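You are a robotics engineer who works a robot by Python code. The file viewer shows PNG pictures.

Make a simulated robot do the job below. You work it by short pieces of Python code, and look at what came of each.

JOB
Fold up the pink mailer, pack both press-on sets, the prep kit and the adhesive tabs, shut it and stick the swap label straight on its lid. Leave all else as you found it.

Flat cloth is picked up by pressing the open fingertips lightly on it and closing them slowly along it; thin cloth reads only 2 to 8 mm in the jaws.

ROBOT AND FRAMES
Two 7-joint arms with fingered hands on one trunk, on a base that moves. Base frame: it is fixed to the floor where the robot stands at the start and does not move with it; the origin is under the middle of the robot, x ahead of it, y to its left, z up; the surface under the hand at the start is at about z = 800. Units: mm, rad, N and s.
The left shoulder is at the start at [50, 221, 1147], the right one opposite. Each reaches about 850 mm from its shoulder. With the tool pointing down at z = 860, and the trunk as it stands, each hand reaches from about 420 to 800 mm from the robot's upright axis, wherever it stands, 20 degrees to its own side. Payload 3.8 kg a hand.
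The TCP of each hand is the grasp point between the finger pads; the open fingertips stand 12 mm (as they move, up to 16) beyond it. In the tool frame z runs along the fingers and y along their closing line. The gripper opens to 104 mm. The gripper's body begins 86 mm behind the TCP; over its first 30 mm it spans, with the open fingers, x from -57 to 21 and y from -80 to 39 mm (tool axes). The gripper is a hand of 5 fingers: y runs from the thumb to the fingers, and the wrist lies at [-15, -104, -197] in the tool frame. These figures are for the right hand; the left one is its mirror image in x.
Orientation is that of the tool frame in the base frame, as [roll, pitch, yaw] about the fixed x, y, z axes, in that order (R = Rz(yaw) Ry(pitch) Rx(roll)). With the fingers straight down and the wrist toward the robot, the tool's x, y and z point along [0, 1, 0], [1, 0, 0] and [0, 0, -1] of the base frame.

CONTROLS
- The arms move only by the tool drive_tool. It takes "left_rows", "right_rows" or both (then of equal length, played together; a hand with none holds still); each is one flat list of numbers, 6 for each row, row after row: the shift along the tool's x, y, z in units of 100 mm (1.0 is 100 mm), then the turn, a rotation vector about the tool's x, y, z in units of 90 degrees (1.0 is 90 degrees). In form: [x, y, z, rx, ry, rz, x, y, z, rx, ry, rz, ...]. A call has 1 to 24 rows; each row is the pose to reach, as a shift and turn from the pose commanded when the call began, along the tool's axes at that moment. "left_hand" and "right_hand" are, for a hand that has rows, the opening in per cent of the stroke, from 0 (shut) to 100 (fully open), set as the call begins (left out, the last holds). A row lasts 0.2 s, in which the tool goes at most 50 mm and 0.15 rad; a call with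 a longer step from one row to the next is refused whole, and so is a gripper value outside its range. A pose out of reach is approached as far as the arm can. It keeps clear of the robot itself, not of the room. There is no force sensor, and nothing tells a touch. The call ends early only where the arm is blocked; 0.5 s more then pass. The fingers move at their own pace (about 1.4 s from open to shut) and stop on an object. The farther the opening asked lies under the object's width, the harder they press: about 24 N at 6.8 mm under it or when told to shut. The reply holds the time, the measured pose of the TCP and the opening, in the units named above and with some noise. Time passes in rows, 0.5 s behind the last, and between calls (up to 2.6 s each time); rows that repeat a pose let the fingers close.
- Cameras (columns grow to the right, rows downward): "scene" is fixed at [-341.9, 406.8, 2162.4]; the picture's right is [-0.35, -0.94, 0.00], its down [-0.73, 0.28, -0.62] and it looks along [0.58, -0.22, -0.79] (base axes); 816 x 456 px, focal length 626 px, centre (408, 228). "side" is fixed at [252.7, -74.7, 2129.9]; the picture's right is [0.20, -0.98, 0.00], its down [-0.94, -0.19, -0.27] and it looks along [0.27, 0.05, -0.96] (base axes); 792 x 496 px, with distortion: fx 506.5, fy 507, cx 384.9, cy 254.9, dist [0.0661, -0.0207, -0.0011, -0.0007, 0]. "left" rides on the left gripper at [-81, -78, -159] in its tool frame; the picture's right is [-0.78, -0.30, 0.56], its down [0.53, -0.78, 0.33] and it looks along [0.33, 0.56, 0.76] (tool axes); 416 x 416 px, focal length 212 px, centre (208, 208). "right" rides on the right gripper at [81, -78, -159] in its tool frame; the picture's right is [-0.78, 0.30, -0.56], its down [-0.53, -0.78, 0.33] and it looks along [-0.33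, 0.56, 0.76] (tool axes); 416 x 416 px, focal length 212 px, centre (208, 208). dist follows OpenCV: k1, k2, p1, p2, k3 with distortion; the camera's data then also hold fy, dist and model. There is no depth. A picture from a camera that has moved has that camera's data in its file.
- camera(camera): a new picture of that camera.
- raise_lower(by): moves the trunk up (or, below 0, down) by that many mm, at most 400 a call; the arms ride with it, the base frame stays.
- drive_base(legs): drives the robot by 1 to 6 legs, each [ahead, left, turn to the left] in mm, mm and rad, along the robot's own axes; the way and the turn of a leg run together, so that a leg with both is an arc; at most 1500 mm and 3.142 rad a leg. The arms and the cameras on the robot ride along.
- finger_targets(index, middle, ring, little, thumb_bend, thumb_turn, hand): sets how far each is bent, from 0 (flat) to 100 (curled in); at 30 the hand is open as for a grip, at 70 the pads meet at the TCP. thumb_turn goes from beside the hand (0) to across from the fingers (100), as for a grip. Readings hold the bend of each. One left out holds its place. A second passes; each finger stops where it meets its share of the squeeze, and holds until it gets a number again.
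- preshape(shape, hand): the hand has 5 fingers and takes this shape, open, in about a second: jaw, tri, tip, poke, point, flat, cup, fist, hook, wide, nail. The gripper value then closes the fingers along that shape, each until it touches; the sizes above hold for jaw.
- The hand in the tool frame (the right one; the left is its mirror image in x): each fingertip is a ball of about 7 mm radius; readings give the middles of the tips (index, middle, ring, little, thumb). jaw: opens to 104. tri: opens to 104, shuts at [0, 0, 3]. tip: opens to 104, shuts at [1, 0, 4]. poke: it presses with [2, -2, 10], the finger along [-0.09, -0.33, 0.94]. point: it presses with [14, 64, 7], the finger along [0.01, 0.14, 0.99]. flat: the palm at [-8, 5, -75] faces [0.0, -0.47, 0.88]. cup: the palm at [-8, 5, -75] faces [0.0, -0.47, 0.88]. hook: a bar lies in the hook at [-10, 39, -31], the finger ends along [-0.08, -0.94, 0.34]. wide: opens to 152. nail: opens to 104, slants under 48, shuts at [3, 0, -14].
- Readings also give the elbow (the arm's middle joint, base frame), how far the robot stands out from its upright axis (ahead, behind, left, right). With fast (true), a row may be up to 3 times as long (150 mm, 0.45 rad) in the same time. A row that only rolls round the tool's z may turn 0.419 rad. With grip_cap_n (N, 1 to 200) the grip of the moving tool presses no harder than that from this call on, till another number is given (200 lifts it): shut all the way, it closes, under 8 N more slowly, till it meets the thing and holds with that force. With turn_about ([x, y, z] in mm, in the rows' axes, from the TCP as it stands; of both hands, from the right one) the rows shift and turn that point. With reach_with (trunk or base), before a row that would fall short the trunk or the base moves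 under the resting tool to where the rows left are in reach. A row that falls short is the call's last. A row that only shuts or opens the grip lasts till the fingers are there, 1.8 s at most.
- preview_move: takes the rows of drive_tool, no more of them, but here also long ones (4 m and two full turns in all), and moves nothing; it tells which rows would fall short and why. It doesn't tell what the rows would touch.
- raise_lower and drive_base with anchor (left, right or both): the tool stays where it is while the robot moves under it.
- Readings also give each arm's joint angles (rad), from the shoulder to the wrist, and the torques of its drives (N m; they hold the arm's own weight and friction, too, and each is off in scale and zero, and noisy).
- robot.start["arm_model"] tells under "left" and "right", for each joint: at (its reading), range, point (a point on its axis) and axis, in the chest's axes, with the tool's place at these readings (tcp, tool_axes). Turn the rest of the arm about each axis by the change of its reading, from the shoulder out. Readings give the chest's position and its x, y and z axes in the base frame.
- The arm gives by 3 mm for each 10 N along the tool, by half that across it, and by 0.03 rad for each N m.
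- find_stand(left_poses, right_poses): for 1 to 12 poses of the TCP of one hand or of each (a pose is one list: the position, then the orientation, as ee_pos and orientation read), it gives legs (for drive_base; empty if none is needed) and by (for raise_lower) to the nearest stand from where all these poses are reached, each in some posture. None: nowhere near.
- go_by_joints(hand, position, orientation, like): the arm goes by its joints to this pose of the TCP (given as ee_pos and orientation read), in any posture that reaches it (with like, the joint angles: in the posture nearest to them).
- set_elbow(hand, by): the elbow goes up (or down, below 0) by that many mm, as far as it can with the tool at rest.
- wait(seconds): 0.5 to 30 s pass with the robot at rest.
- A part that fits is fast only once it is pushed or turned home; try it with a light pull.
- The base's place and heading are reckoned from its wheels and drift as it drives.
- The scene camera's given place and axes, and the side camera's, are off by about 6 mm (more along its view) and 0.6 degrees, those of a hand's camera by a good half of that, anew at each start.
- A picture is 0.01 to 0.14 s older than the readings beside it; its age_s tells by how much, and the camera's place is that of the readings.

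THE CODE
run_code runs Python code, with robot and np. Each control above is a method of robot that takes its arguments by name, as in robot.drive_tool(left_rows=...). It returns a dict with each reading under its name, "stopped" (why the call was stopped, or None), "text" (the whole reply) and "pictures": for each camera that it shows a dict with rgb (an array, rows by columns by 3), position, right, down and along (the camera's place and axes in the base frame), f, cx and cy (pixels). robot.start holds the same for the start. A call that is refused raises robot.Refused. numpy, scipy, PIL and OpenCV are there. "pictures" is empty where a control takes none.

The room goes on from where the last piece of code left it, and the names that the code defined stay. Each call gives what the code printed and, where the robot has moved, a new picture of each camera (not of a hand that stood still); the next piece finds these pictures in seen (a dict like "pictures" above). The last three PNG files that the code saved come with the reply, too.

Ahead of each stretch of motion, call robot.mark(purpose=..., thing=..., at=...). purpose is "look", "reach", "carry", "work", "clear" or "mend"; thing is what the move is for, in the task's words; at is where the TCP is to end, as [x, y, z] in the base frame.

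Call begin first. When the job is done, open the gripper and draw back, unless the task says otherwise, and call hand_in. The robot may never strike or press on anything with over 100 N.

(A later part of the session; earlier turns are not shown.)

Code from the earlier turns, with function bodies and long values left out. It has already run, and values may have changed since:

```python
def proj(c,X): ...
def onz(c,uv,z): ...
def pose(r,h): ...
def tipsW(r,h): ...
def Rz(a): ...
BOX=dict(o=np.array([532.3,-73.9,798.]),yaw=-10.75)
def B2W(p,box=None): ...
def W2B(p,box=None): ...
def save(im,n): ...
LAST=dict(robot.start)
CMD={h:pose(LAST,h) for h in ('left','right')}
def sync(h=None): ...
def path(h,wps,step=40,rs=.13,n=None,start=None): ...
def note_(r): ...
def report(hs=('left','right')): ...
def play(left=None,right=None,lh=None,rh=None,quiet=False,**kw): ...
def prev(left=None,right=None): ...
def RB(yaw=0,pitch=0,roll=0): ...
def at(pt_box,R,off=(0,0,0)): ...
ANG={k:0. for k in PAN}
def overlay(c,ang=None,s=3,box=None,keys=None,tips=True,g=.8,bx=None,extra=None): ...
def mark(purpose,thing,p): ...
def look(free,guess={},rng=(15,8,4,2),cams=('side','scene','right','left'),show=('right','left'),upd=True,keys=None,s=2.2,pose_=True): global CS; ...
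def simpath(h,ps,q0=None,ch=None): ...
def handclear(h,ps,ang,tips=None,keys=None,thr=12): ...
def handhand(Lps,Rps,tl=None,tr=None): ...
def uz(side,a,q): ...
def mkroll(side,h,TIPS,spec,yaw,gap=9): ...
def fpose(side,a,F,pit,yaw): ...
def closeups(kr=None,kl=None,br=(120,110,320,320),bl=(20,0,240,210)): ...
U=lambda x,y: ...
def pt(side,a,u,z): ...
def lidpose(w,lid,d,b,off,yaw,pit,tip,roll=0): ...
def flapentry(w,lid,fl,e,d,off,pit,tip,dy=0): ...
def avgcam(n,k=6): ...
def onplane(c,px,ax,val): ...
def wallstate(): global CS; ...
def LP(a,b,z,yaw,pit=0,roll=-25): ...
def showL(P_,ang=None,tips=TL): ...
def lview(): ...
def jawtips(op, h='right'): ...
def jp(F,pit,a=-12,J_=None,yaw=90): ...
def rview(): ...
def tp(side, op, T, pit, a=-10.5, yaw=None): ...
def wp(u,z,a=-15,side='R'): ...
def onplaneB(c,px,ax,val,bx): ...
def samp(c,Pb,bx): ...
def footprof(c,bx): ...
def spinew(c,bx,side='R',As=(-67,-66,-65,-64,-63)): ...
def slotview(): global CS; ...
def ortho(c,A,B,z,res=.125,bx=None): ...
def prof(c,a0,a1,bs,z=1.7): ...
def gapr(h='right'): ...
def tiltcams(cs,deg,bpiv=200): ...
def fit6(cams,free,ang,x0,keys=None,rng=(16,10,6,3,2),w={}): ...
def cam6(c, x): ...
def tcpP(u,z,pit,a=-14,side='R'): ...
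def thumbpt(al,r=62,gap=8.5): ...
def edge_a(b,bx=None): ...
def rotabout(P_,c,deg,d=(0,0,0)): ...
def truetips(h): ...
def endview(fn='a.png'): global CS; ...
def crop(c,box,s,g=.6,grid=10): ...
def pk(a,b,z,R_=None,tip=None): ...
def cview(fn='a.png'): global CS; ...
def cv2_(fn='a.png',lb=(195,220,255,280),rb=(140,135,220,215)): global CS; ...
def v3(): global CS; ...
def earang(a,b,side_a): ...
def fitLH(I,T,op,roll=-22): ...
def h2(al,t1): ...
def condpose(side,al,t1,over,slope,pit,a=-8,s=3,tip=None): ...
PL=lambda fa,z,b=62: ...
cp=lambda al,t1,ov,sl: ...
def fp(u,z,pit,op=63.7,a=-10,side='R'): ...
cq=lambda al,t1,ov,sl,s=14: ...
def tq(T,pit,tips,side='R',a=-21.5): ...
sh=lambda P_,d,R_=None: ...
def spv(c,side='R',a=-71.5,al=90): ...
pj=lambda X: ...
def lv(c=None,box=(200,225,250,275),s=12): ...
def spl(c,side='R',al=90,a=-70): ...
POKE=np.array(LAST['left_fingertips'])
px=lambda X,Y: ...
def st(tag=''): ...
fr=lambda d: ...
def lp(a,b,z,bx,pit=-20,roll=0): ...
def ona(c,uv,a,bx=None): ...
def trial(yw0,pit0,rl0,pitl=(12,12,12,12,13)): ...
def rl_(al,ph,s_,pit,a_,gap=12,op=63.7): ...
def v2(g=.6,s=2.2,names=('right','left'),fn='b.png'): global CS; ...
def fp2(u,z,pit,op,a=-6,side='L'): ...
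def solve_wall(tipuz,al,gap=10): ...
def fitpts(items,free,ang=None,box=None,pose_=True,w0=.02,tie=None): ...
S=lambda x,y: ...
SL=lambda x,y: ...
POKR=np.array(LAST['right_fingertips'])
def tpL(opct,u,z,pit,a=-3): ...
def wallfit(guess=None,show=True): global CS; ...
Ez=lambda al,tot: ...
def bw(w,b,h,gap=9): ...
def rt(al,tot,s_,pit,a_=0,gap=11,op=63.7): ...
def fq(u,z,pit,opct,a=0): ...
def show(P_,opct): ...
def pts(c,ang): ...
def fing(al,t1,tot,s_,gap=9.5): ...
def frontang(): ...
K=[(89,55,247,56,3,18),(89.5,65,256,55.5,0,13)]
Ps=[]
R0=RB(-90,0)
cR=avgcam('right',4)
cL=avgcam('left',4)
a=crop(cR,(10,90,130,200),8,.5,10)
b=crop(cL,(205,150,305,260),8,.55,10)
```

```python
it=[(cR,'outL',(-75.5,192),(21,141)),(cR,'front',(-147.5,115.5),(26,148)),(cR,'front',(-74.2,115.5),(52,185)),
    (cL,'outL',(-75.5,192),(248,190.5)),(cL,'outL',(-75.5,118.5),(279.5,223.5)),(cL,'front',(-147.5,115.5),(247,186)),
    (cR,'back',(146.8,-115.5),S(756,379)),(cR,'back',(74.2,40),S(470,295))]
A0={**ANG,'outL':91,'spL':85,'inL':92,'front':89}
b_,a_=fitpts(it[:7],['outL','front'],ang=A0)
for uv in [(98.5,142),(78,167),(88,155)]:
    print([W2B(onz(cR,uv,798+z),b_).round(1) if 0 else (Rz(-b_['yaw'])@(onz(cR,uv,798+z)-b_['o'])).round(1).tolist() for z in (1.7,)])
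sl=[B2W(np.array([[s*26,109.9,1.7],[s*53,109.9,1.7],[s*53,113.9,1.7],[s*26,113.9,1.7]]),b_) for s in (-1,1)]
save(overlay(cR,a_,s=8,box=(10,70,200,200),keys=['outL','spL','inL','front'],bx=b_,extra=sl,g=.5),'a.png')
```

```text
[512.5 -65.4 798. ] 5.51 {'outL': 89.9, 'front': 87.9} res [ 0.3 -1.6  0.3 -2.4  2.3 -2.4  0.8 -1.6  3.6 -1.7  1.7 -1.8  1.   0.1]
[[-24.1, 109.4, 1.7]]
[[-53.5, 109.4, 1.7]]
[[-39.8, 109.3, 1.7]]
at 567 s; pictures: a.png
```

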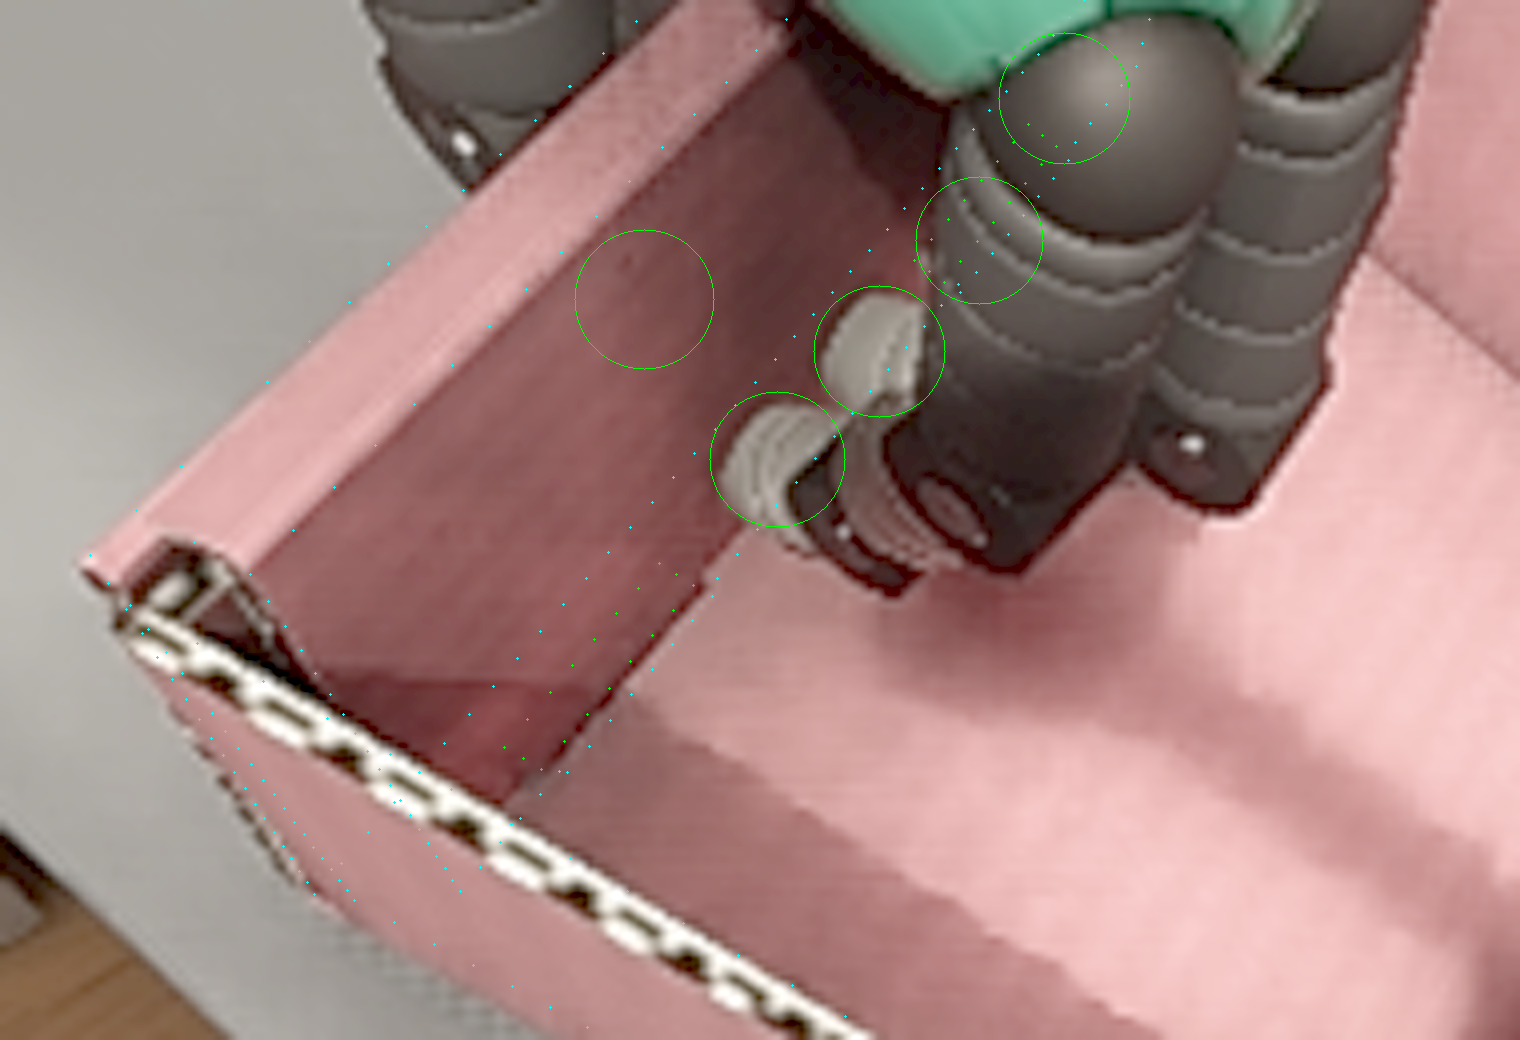

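```python
P=(B2W([-11,112.5,19.5]),R0)
play(left=path('left',[P],step=3,n=3),lh=2.2)
cR=avgcam('right',4); cL=avgcam('left',4)
a=crop(cR,(10,90,130,200),8,.5,10); b=crop(cL,(205,150,305,260),8,.55,10)
save(np.hstack([a,b]),'a.png')
```

```text
["left joints allow a turn about the tool's z of: [2.443, -2.443]"]
left box [-13.5 113.7  27.6] err(box ax) [-2.5  1.2  8.1] rot [ 0.1 -0.3 -0.5] open 12.5 q [ 1.28  0.7  -1.36  1.62  1.66 -1.   -0.75] tq [7.01, 1.75, -0.34, 1.23, -0.62, 0.11, 0.24]
   tips box [[-19.5, 104.9, 25.3], [-2.6, 104.2, 26.1], [12.9, 103.5, 28.5], [28.0, 103.3, 39.1], [-13.6, 122.9, 25.8]] bend [70.0, 70.0, 69.0, 70.0, 65.0, 100.0]
at 568 s; pictures: scene, side, a.png
```

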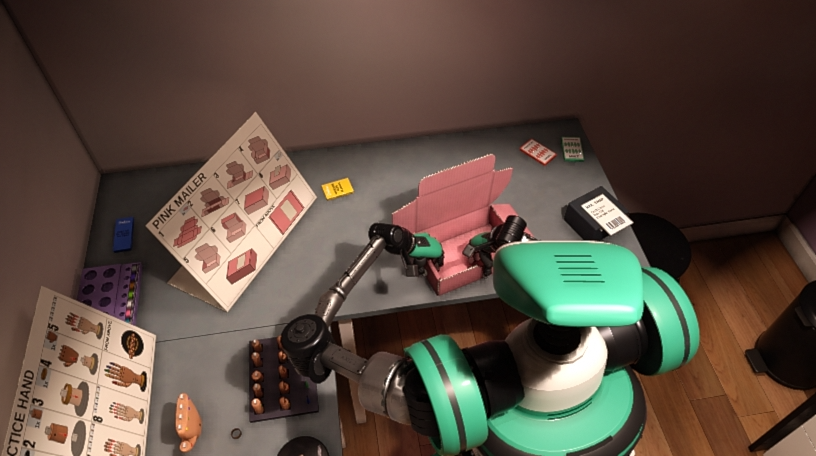

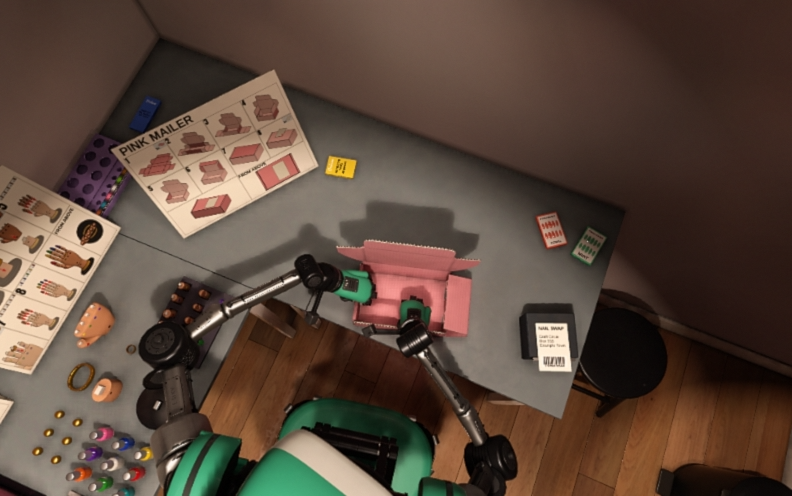

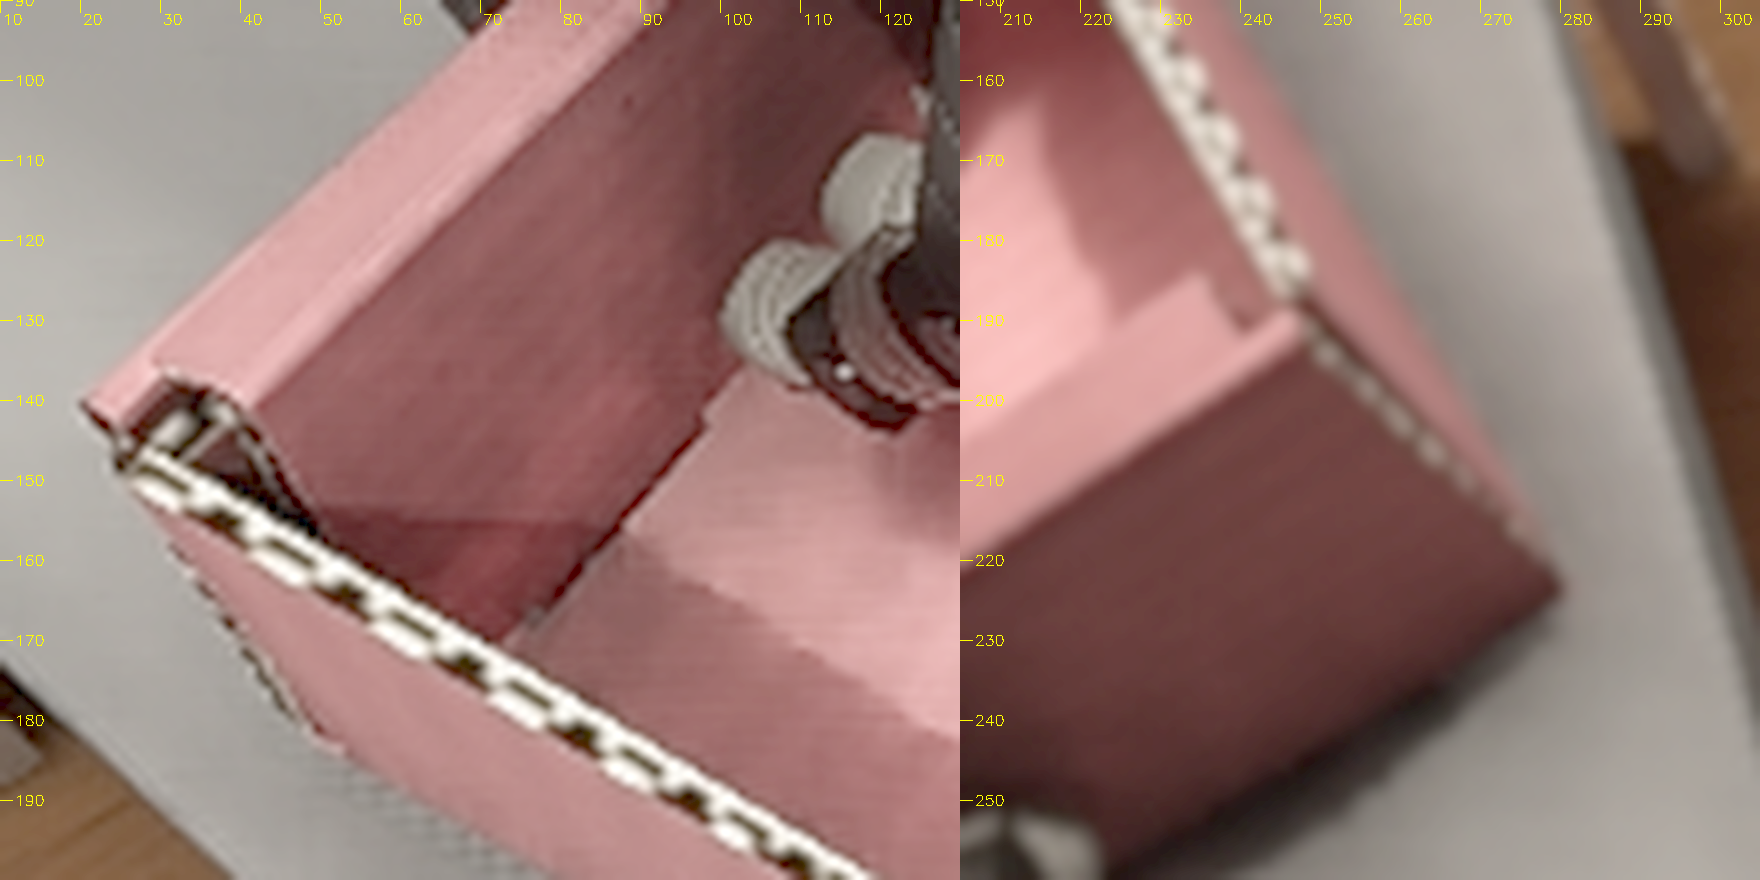

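```python
play(left=[CMD['left']]*3,lh=11)
def zoomL():
    cR=avgcam('right',4); cL=avgcam('left',4)
    a=crop(cR,(10,90,130,200),8,.5,10); b=crop(cL,(205,150,305,260),8,.55,10)
    save(np.hstack([a,b]),'a.png')
zoomL()
```

```text
["left joints allow a turn about the tool's z of: [2.443, -2.443]"]
left box [-13.  113.2  19.9] err(box ax) [-2.   0.7  0.4] rot [ 0.3  0.  -0.4] open 19.4 q [ 1.26  0.7  -1.37  1.61  1.66 -0.99 -0.76] tq [12.45, 3.04, 4.79, 2.89, -0.01, -0.18, 0.22]
   tips box [[-19.3, 102.5, 17.8], [-3.1, 101.1, 17.7], [13.1, 99.8, 20.7], [28.7, 101.0, 32.1], [-13.3, 125.2, 19.1]] bend [68.0, 67.0, 67.0, 68.0, 63.0, 100.0]
at 569 s; pictures: scene, left, side, a.png
```

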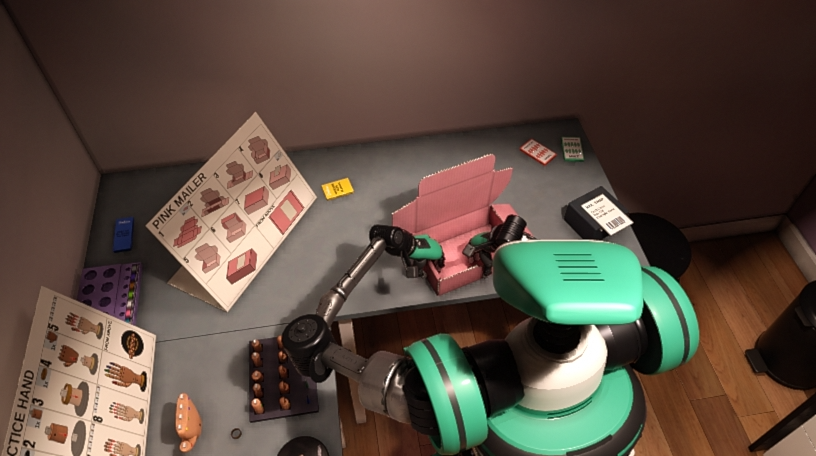

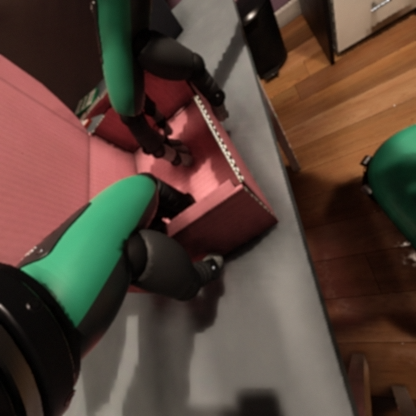

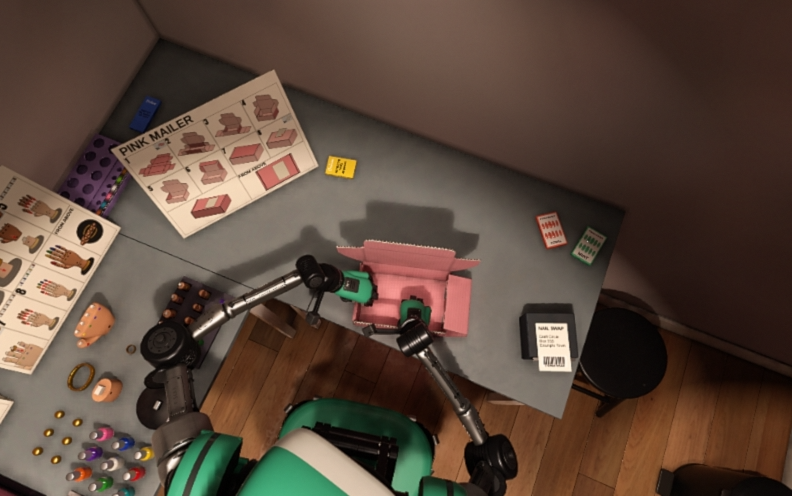

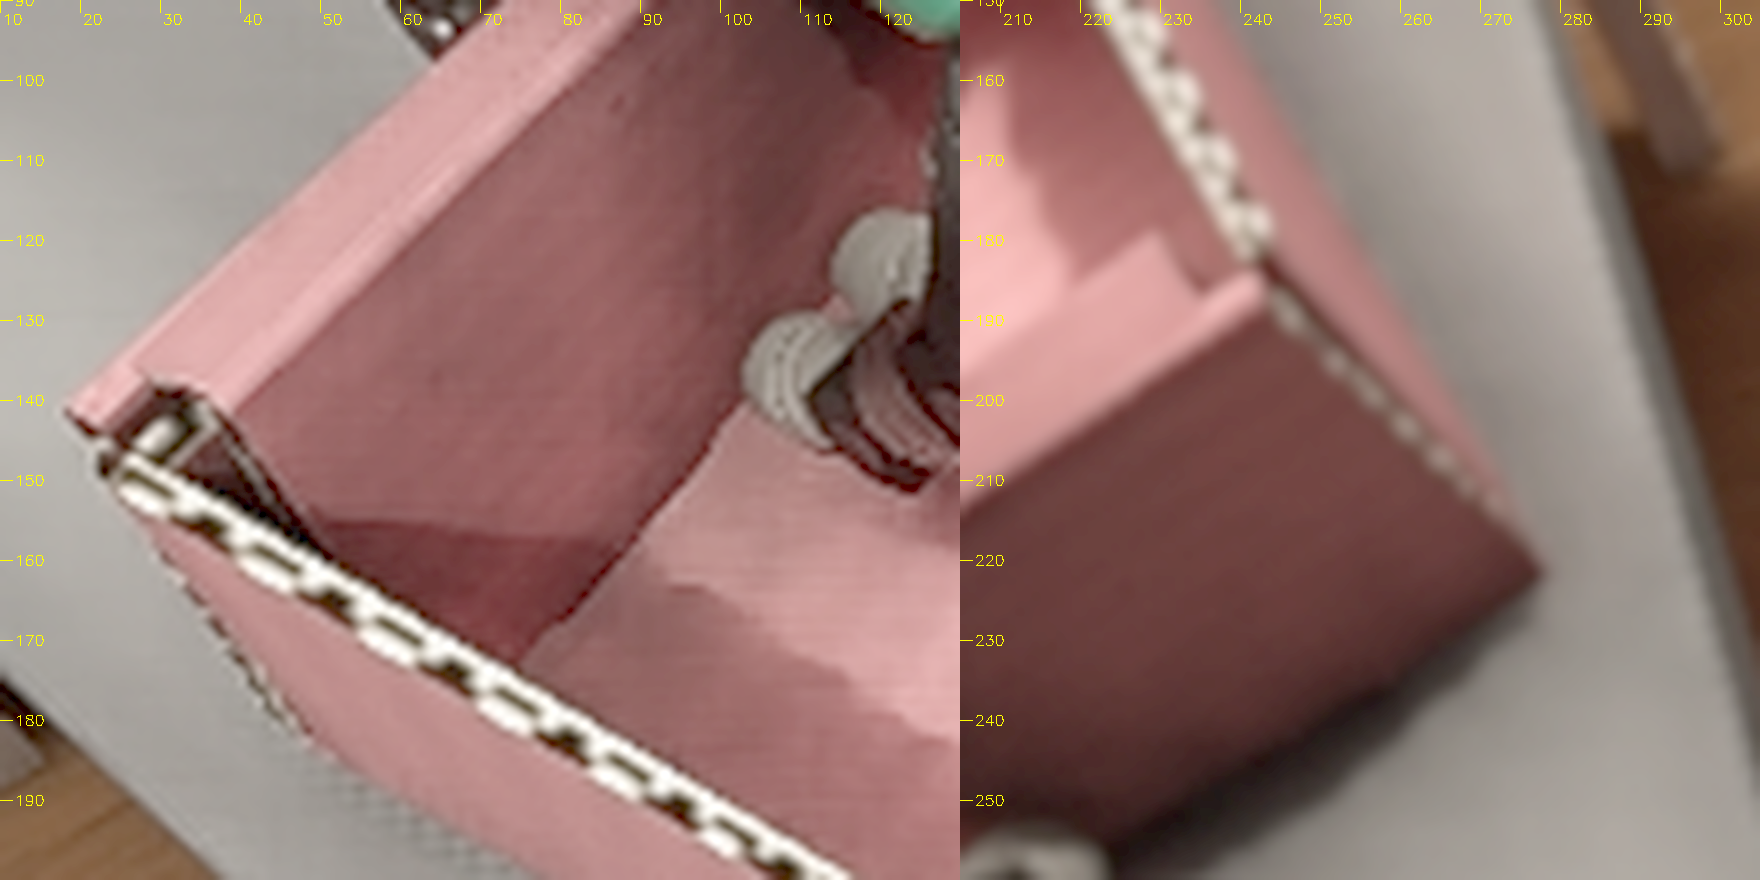

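```python
print(POKR,POKE)
BOX.update(o=np.array([512.,-65.4,798.]),yaw=5.1); ANG.update(outL=90,spL=80,inL=97,front=88)
sync_=None
p,R=pose(LAST,'left'); TLl=(tipsW(LAST,'left')-p)@R; print(W2B(p),W2B(tipsW(LAST,'left')).round(1))
for yaw,pit in [(33,45),(25,45),(40,45),(33,35),(33,55),(20,35)]:
    R_=RB(yaw,pit); P=at((-56,112.5,77+7),R_,np.array(POKR[0]))
    q=simpath('right',path('right',[(B2W([-70,-18,170]),RB(10,15)),sh(P,(0,0,30)),P]))
    print(yaw,pit,W2B(P[0]).round(0),handhand([(p,R)],[P,sh(P,(0,0,-8))],TLl,POKR),handclear('right',P,ANG,POKR,thr=10),np.round(q[-1][0],2),round(q[-1][1],1))
```

```text
[[  1.9   1.3   3.5]
 [ -8.2  -3.9 -47.2]
 [-25.2  -8.3 -54.7]
 [-37.8  -7.8 -61.3]
 [  6.2  -3.6 -41.1]] [[ -1.6   1.1   3.4]
 [  8.5  -4.4 -47.1]
 [ 24.8  -6.2 -55.2]
 [ 36.6  -9.2 -61.9]
 [  5.4 -42.3   1.9]]
[-12.55436683 113.56561044  19.9       ] [[-19.1 102.9  17.8]
 [ -2.9 101.3  17.7]
 [ 13.4  99.8  20.7]
 [ 28.9 100.9  32.1]
 [-12.7 125.6  19.1]]
33 45 [-58. 109.  86.] 15 {'feL': (3.9, 18), 'outL': (2.4, 18), 'spL': (-0.5, 18), 'inL': (-0.5, 18)} [ 0.19  0.56 -0.75  2.22 -0.16 -0.48  0.6 ] 0.0
25 45 [-58. 109.  86.] 18 {'feL': (3.9, 18), 'outL': (2.4, 18), 'spL': (-0.5, 18), 'inL': (-0.5, 18)} [ 0.17  0.5  -0.81  2.23 -0.46 -0.62  0.81] 0.0
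40 45 [-57. 109.  86.] 11 {'feL': (3.9, 18), 'outL': (2.4, 18), 'spL': (-0.5, 18), 'inL': (-0.5, 18)} [ 0.26  0.63 -0.75  2.19  0.14 -0.38  0.4 ] 0.0
33 35 [-58. 109.  86.] 12 {'feL': (3.9, 18), 'outL': (2.4, 18), 'spL': (-0.5, 18), 'inL': (-0.5, 18)} [ 0.33  0.56 -0.79  2.25  0.05 -0.75  0.51] 0.0
33 55 [-58. 109.  85.] 17 {'feL': (3.9, 18), 'outL': (2.4, 18), 'spL': (-0.5, 18), 'inL': (-0.5, 18)} [ 0.03  0.47 -0.65  2.15 -0.41 -0.19  0.7 ] 0.0
20 35 [-58. 110.  86.] 16 {'feL': (3.9, 18), 'outL': (2.4, 18), 'spL': (-0.5, 18), 'inL': (-0.5, 18)} [ 0.34  0.48 -0.91  2.26 -0.33 -0.96  0.79] 0.0
at 569 s; pictures: none, as the robot has not moved
```

```python
mark('work','left inner wall of the mailer',CMD['left'])
play(left=[CMD['left']]*2,lh=4.4)
PW=(B2W([-95,10,175]),RB(12,22))
wps=[sh(CMD['right'],(-3,0,30)),(B2W([-74,-16,95]),RB(2,-8)),PW]
PR=path('right',wps,step=30)
mark('reach','spine of the left wall',B2W([-58,109,95]))
play(right=PR)
r=note_(robot.preshape(shape='poke',hand='right')); p,R=pose(LAST,'right'); print(((tipsW(LAST,'right')-p)@R).round(1),LAST['right_opening'])
report(['left']); v2()
```

```text
["left joints allow a turn about the tool's z of: [2.443, -2.443]"]
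left box [-12.5 116.   17.2] err(box ax) [-1.9  3.2 -2.3] rot [ 0.3  0.1 -0.6] open 11.7 q [ 1.26  0.7  -1.37  1.61  1.66 -0.99 -0.76] tq [13.6, -0.07, 5.64, 3.62, 0.62, 0.77, 0.34]
   tips box [[-19.0, 105.2, 14.1], [-1.8, 104.6, 15.0], [14.4, 104.7, 17.3], [28.9, 103.2, 29.4], [-13.6, 124.8, 17.1]] bend [69.0, 68.0, 68.0, 69.0, 66.0, 100.0]
['right hand out of reach, approached as far as the arm can: row 7 (row 7: joint 4 at its end (1 is at the shoulder); short by 24.0 mm and 0.14 rad)', "right joints allow a turn about the tool's z of: [1.047, -4.189]"]
right box [-90.1   3.7 152.6] err(box ax) [  4.9  -6.3 -22.4] rot [-0.4  7.5 -2. ] open 47.8 q [ 0.51  0.57 -0.6   2.51  0.26 -1.6   0.7 ] tq [6.85, 1.83, 5.5, 4.23, -0.66, 0.74, -0.07]
   tips box [[-46.2, 17.8, 161.2], [-43.7, 0.5, 161.3], [-39.9, -15.8, 164.2], [-43.2, -31.7, 174.7], [-107.5, 4.8, 147.1]] bend [40.0, 40.0, 39.0, 43.0, 60.0, 99.0]
[[  2.3   3.3   3.6]
 [ -9.7  -4.6 -47. ]
 [-25.1  -6.9 -54.4]
 [-36.9  -8.  -59.7]
 [  5.5  -2.9 -41.4]] 0.0
left box [-11.3 113.3  18.9] err(box ax) [-0.7  0.4 -0.6] rot [ 0.3  0.1 -0.6] open 9.1 q [ 1.27  0.7  -1.37  1.61  1.66 -0.99 -0.76] tq [12.68, 3.17, 4.53, 3.16, 0.04, 0.28, 0.3]
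   tips box [[-17.7, 102.5, 15.8], [-0.4, 101.6, 14.9], [16.4, 101.2, 18.3], [30.0, 101.8, 31.1], [-11.0, 122.9, 16.8]] bend [67.0, 67.0, 68.0, 70.0, 67.0, 100.0]
at 573 s; pictures: scene, right, left, side, b.png
```

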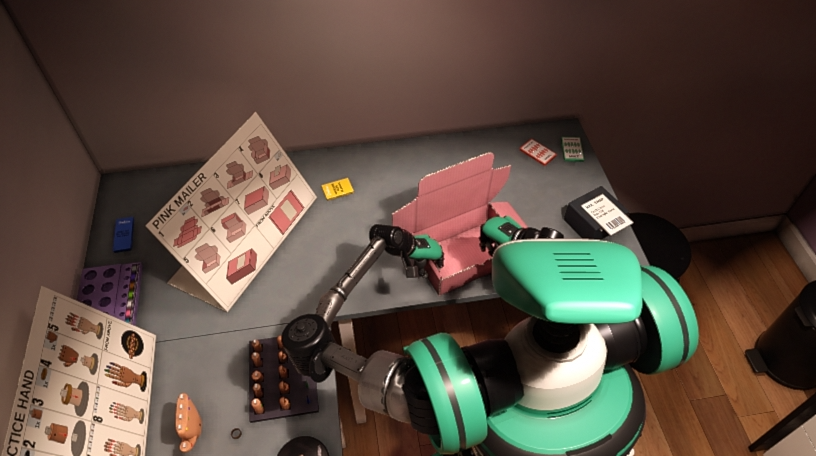

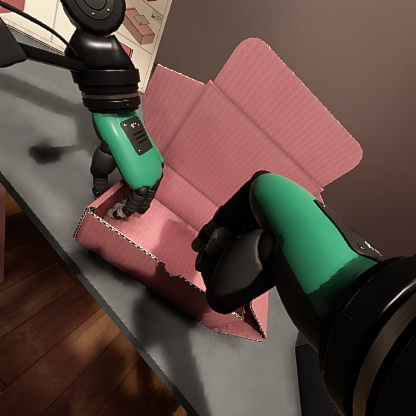

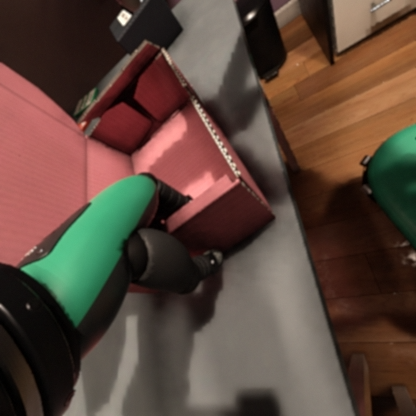

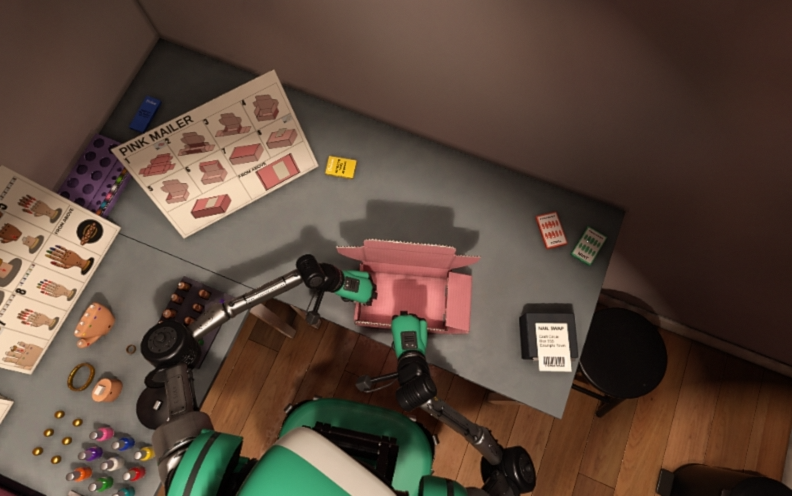

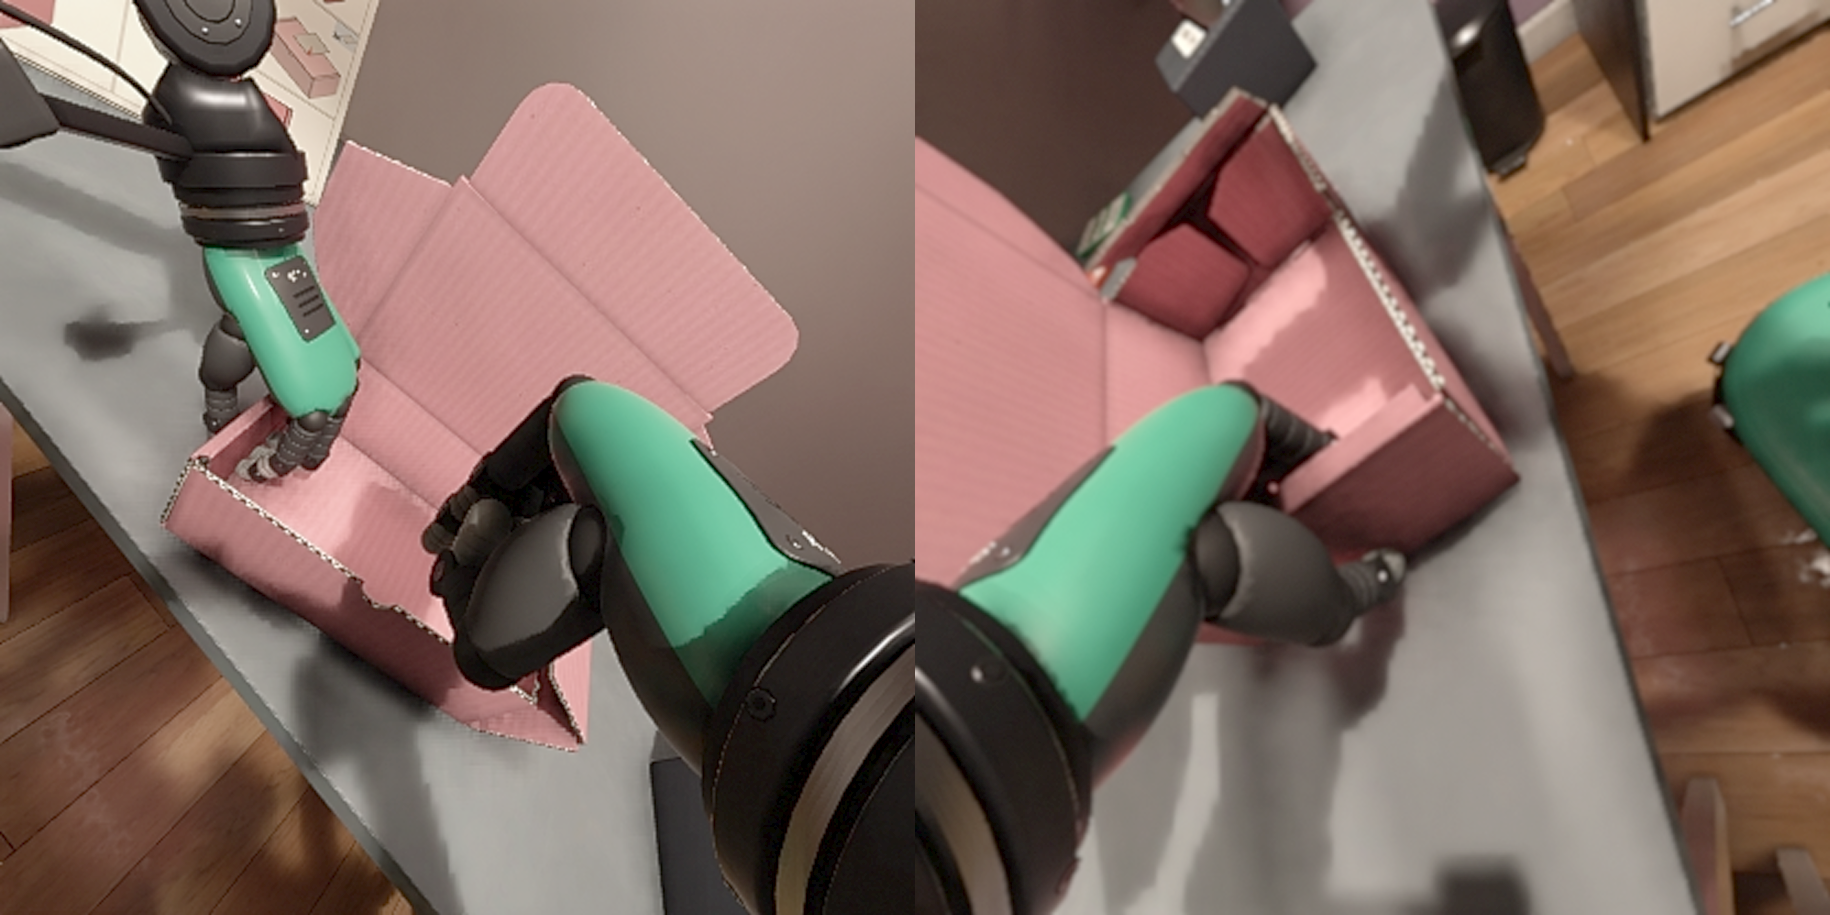

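```python
sync_left=CMD['left']; sync(); CMD['left']=sync_left
report(['right'])
nb,na=look(['back','lid','tuck','flL','flR','front','outL','outR','inR'],guess=dict(front=89,outL=90,spL=85,inL=95,back=88),rng=(10,6,4,2),upd=False,show=('right','left'))
```

```text
right box [-90.2   3.6 152.4] err(box ax) [0. 0. 0.] rot [0. 0. 0.] open 0.0 q [ 0.51  0.57 -0.6   2.51  0.26 -1.6   0.7 ] tq [7.65, 1.36, 5.27, 4.16, -0.49, 0.73, -0.08]
   tips box [[-86.6, 6.7, 149.8], [-104.4, -10.0, 196.4], [-105.8, -26.0, 202.5], [-106.1, -38.2, 207.0], [-104.1, 5.7, 191.9]] bend [70.0, 93.0, 94.0, 95.0, 100.0, 100.0]
fit [515.2 -67.1 798. ] 6.16 {'back': np.float64(84.6), 'lid': np.float64(8.6), 'tuck': np.float64(0.1), 'flL': np.float64(-0.1), 'flR': np.float64(-7.0), 'front': np.float64(87.3), 'outL': np.float64(90.3), 'outR': np.float64(44.3), 'inR': np.float64(56.1)} n [146, 141, 120, 101] med 0.38
at 573 s; pictures: a.png
```

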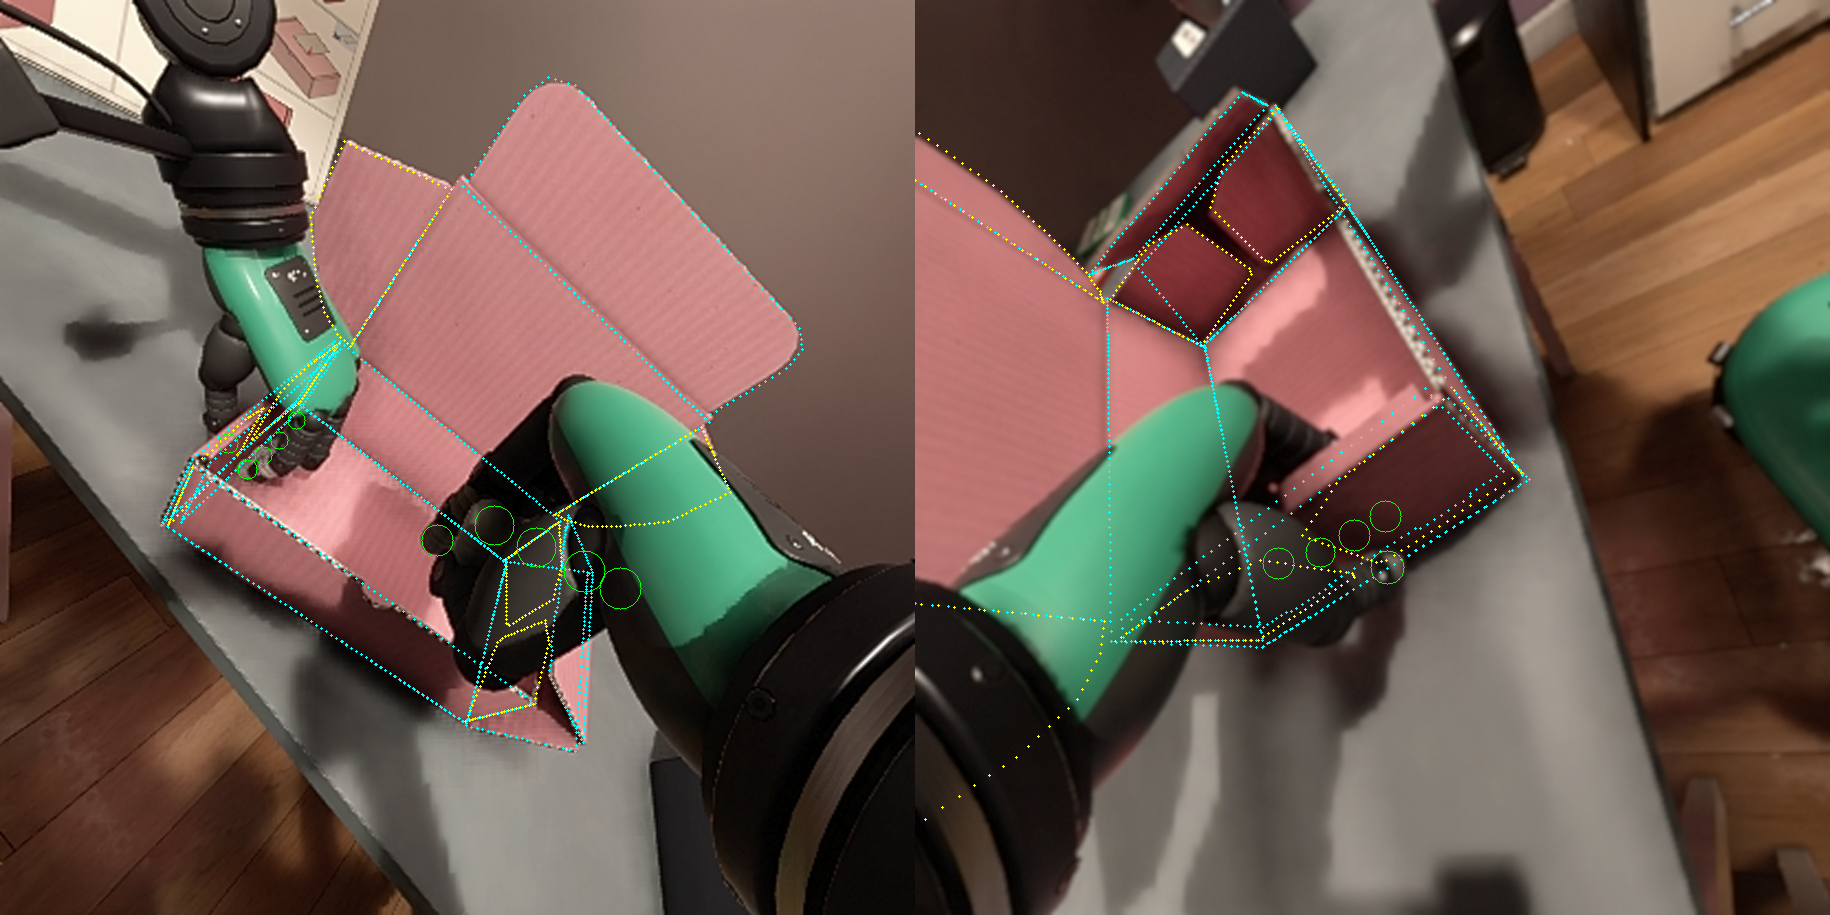

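```python
BOX.update(nb); ANG.update(na); ANG.update(back=87,lid=6.3,outR=48,inR=55)
print(W2B(tipsW(LAST,'left')).round(1))
p,R=pose(LAST,'right'); POKR=(tipsW(LAST,'right')-p)@R
RQ=RB(26,44); pkr=lambda a,b,z,R_=None: at((a,b,z),RQ if R_ is None else R_,POKR[0])
wps=[pkr(-68,55,135,RB(18,28)),pkr(-57,100,112),pkr(-57,111,96)]
PR=path('right',wps,step=30)
for P in PR: print(W2B(P[0]).round(0),handclear('right',P,ANG,POKR,thr=14),handhand([pose(LAST,'left')],[P],TLl,POKR))
t=prev(right=PR)
if 'every row is in reach' in t:
    play(right=PR); v2()
```

```text
[[-18.9 104.8  15.8]
 [ -1.6 103.6  14.9]
 [ 15.2 102.9  18.3]
 [ 28.8 103.2  31.1]
 [-11.8 125.1  16.8]]
[-85.  25. 146.] {} 75
[-76.  43. 140.] {} 57
[-70.  59. 132.] {} 42
[-66.  76. 123.] {} 30
[-61.  92. 115.] {} 18
[-60. 107.  96.] {'outL': (13.8, 18), 'spL': (12.1, 18), 'inL': (12.1, 18)} 14
every row is in reach
["right joints allow a turn about the tool's z of: [0.698, -5.585]"]
right box [-60.5 104.6  93.9] err(box ax) [-0.1 -2.2 -2.4] rot [ 0.  -0.2 -0.1] open 0.0 q [ 0.2   0.55 -0.79  2.27 -0.34 -0.63  0.74] tq [5.09, 0.71, 4.19, 6.88, -0.3, 0.77, -0.04]
   tips box [[-59.4, 108.1, 92.3], [-88.7, 80.1, 124.4], [-88.4, 63.2, 128.8], [-87.9, 47.9, 132.4], [-90.7, 96.0, 121.6]] bend [71.0, 93.0, 95.0, 96.0, 100.0, 100.0]
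at 575 s; pictures: scene, right, side, b.png
```

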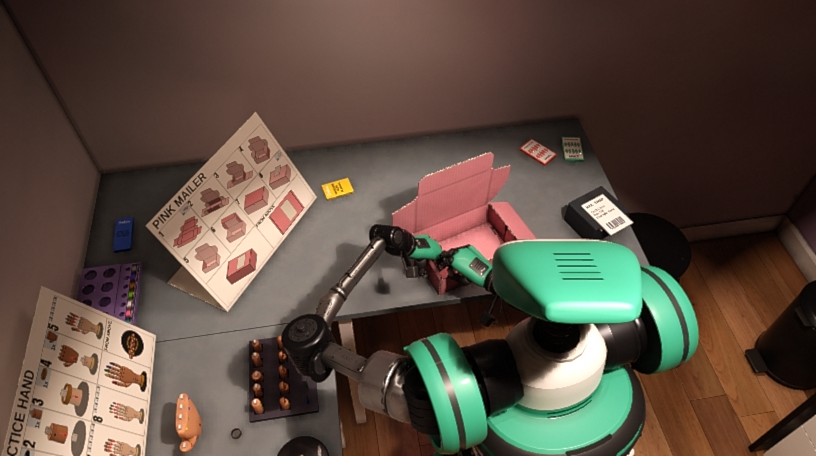

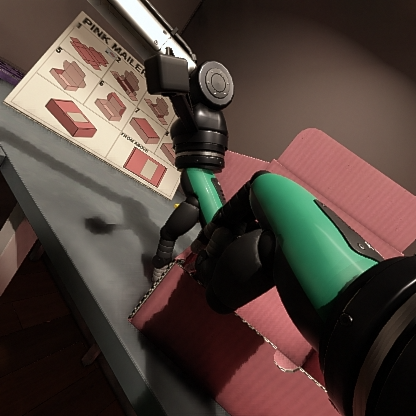

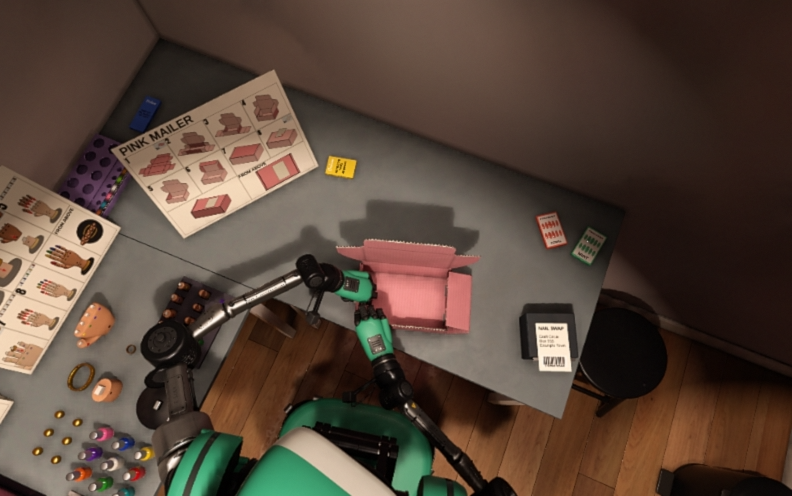

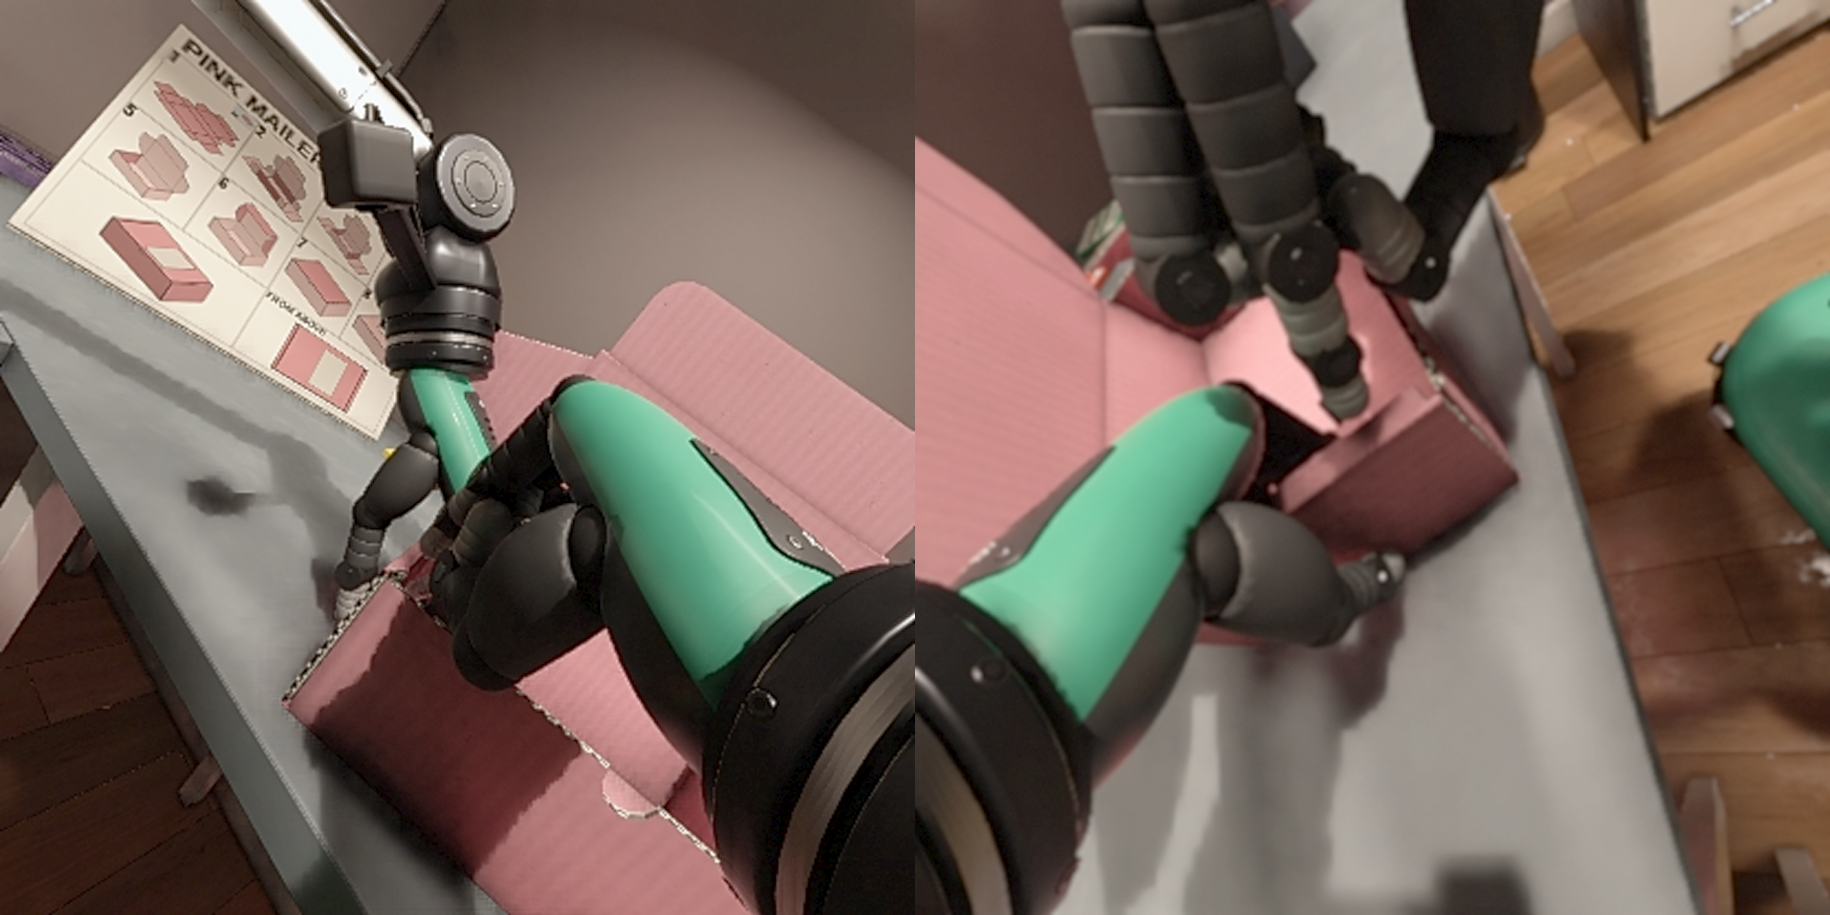

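```python
cR=avgcam('right',4); cL=avgcam('left',4)
a=crop(cR,(155,220,225,290),12,.45,10); b=crop(cL,(170,155,250,225),12,.5,10)
save(np.hstack([a,b]),'a.png')
tp_=tipsW(LAST,'right')[0]; print(proj(cR,tp_),proj(cL,tp_))
for pt in [(-71.5,111.7,76),(-75.5,118.5,74.5),(-57,112,84)]: print(pt,proj(cR,B2W(np.array([pt]))).round(1),proj(cL,B2W(np.array([pt]))).round(1))
```

```text
[199.94814027 248.83531029] [199.24145579 172.51566456]
(-71.5, 111.7, 76) [[182.5 263.7]] [[231.5 176.5]]
(-75.5, 118.5, 74.5) [[174.  261.3]] [[242.5 181.3]]
(-57, 112, 84) [[191.9 252.2]] [[206.2 185.5]]
at 575 s; pictures: a.png
```

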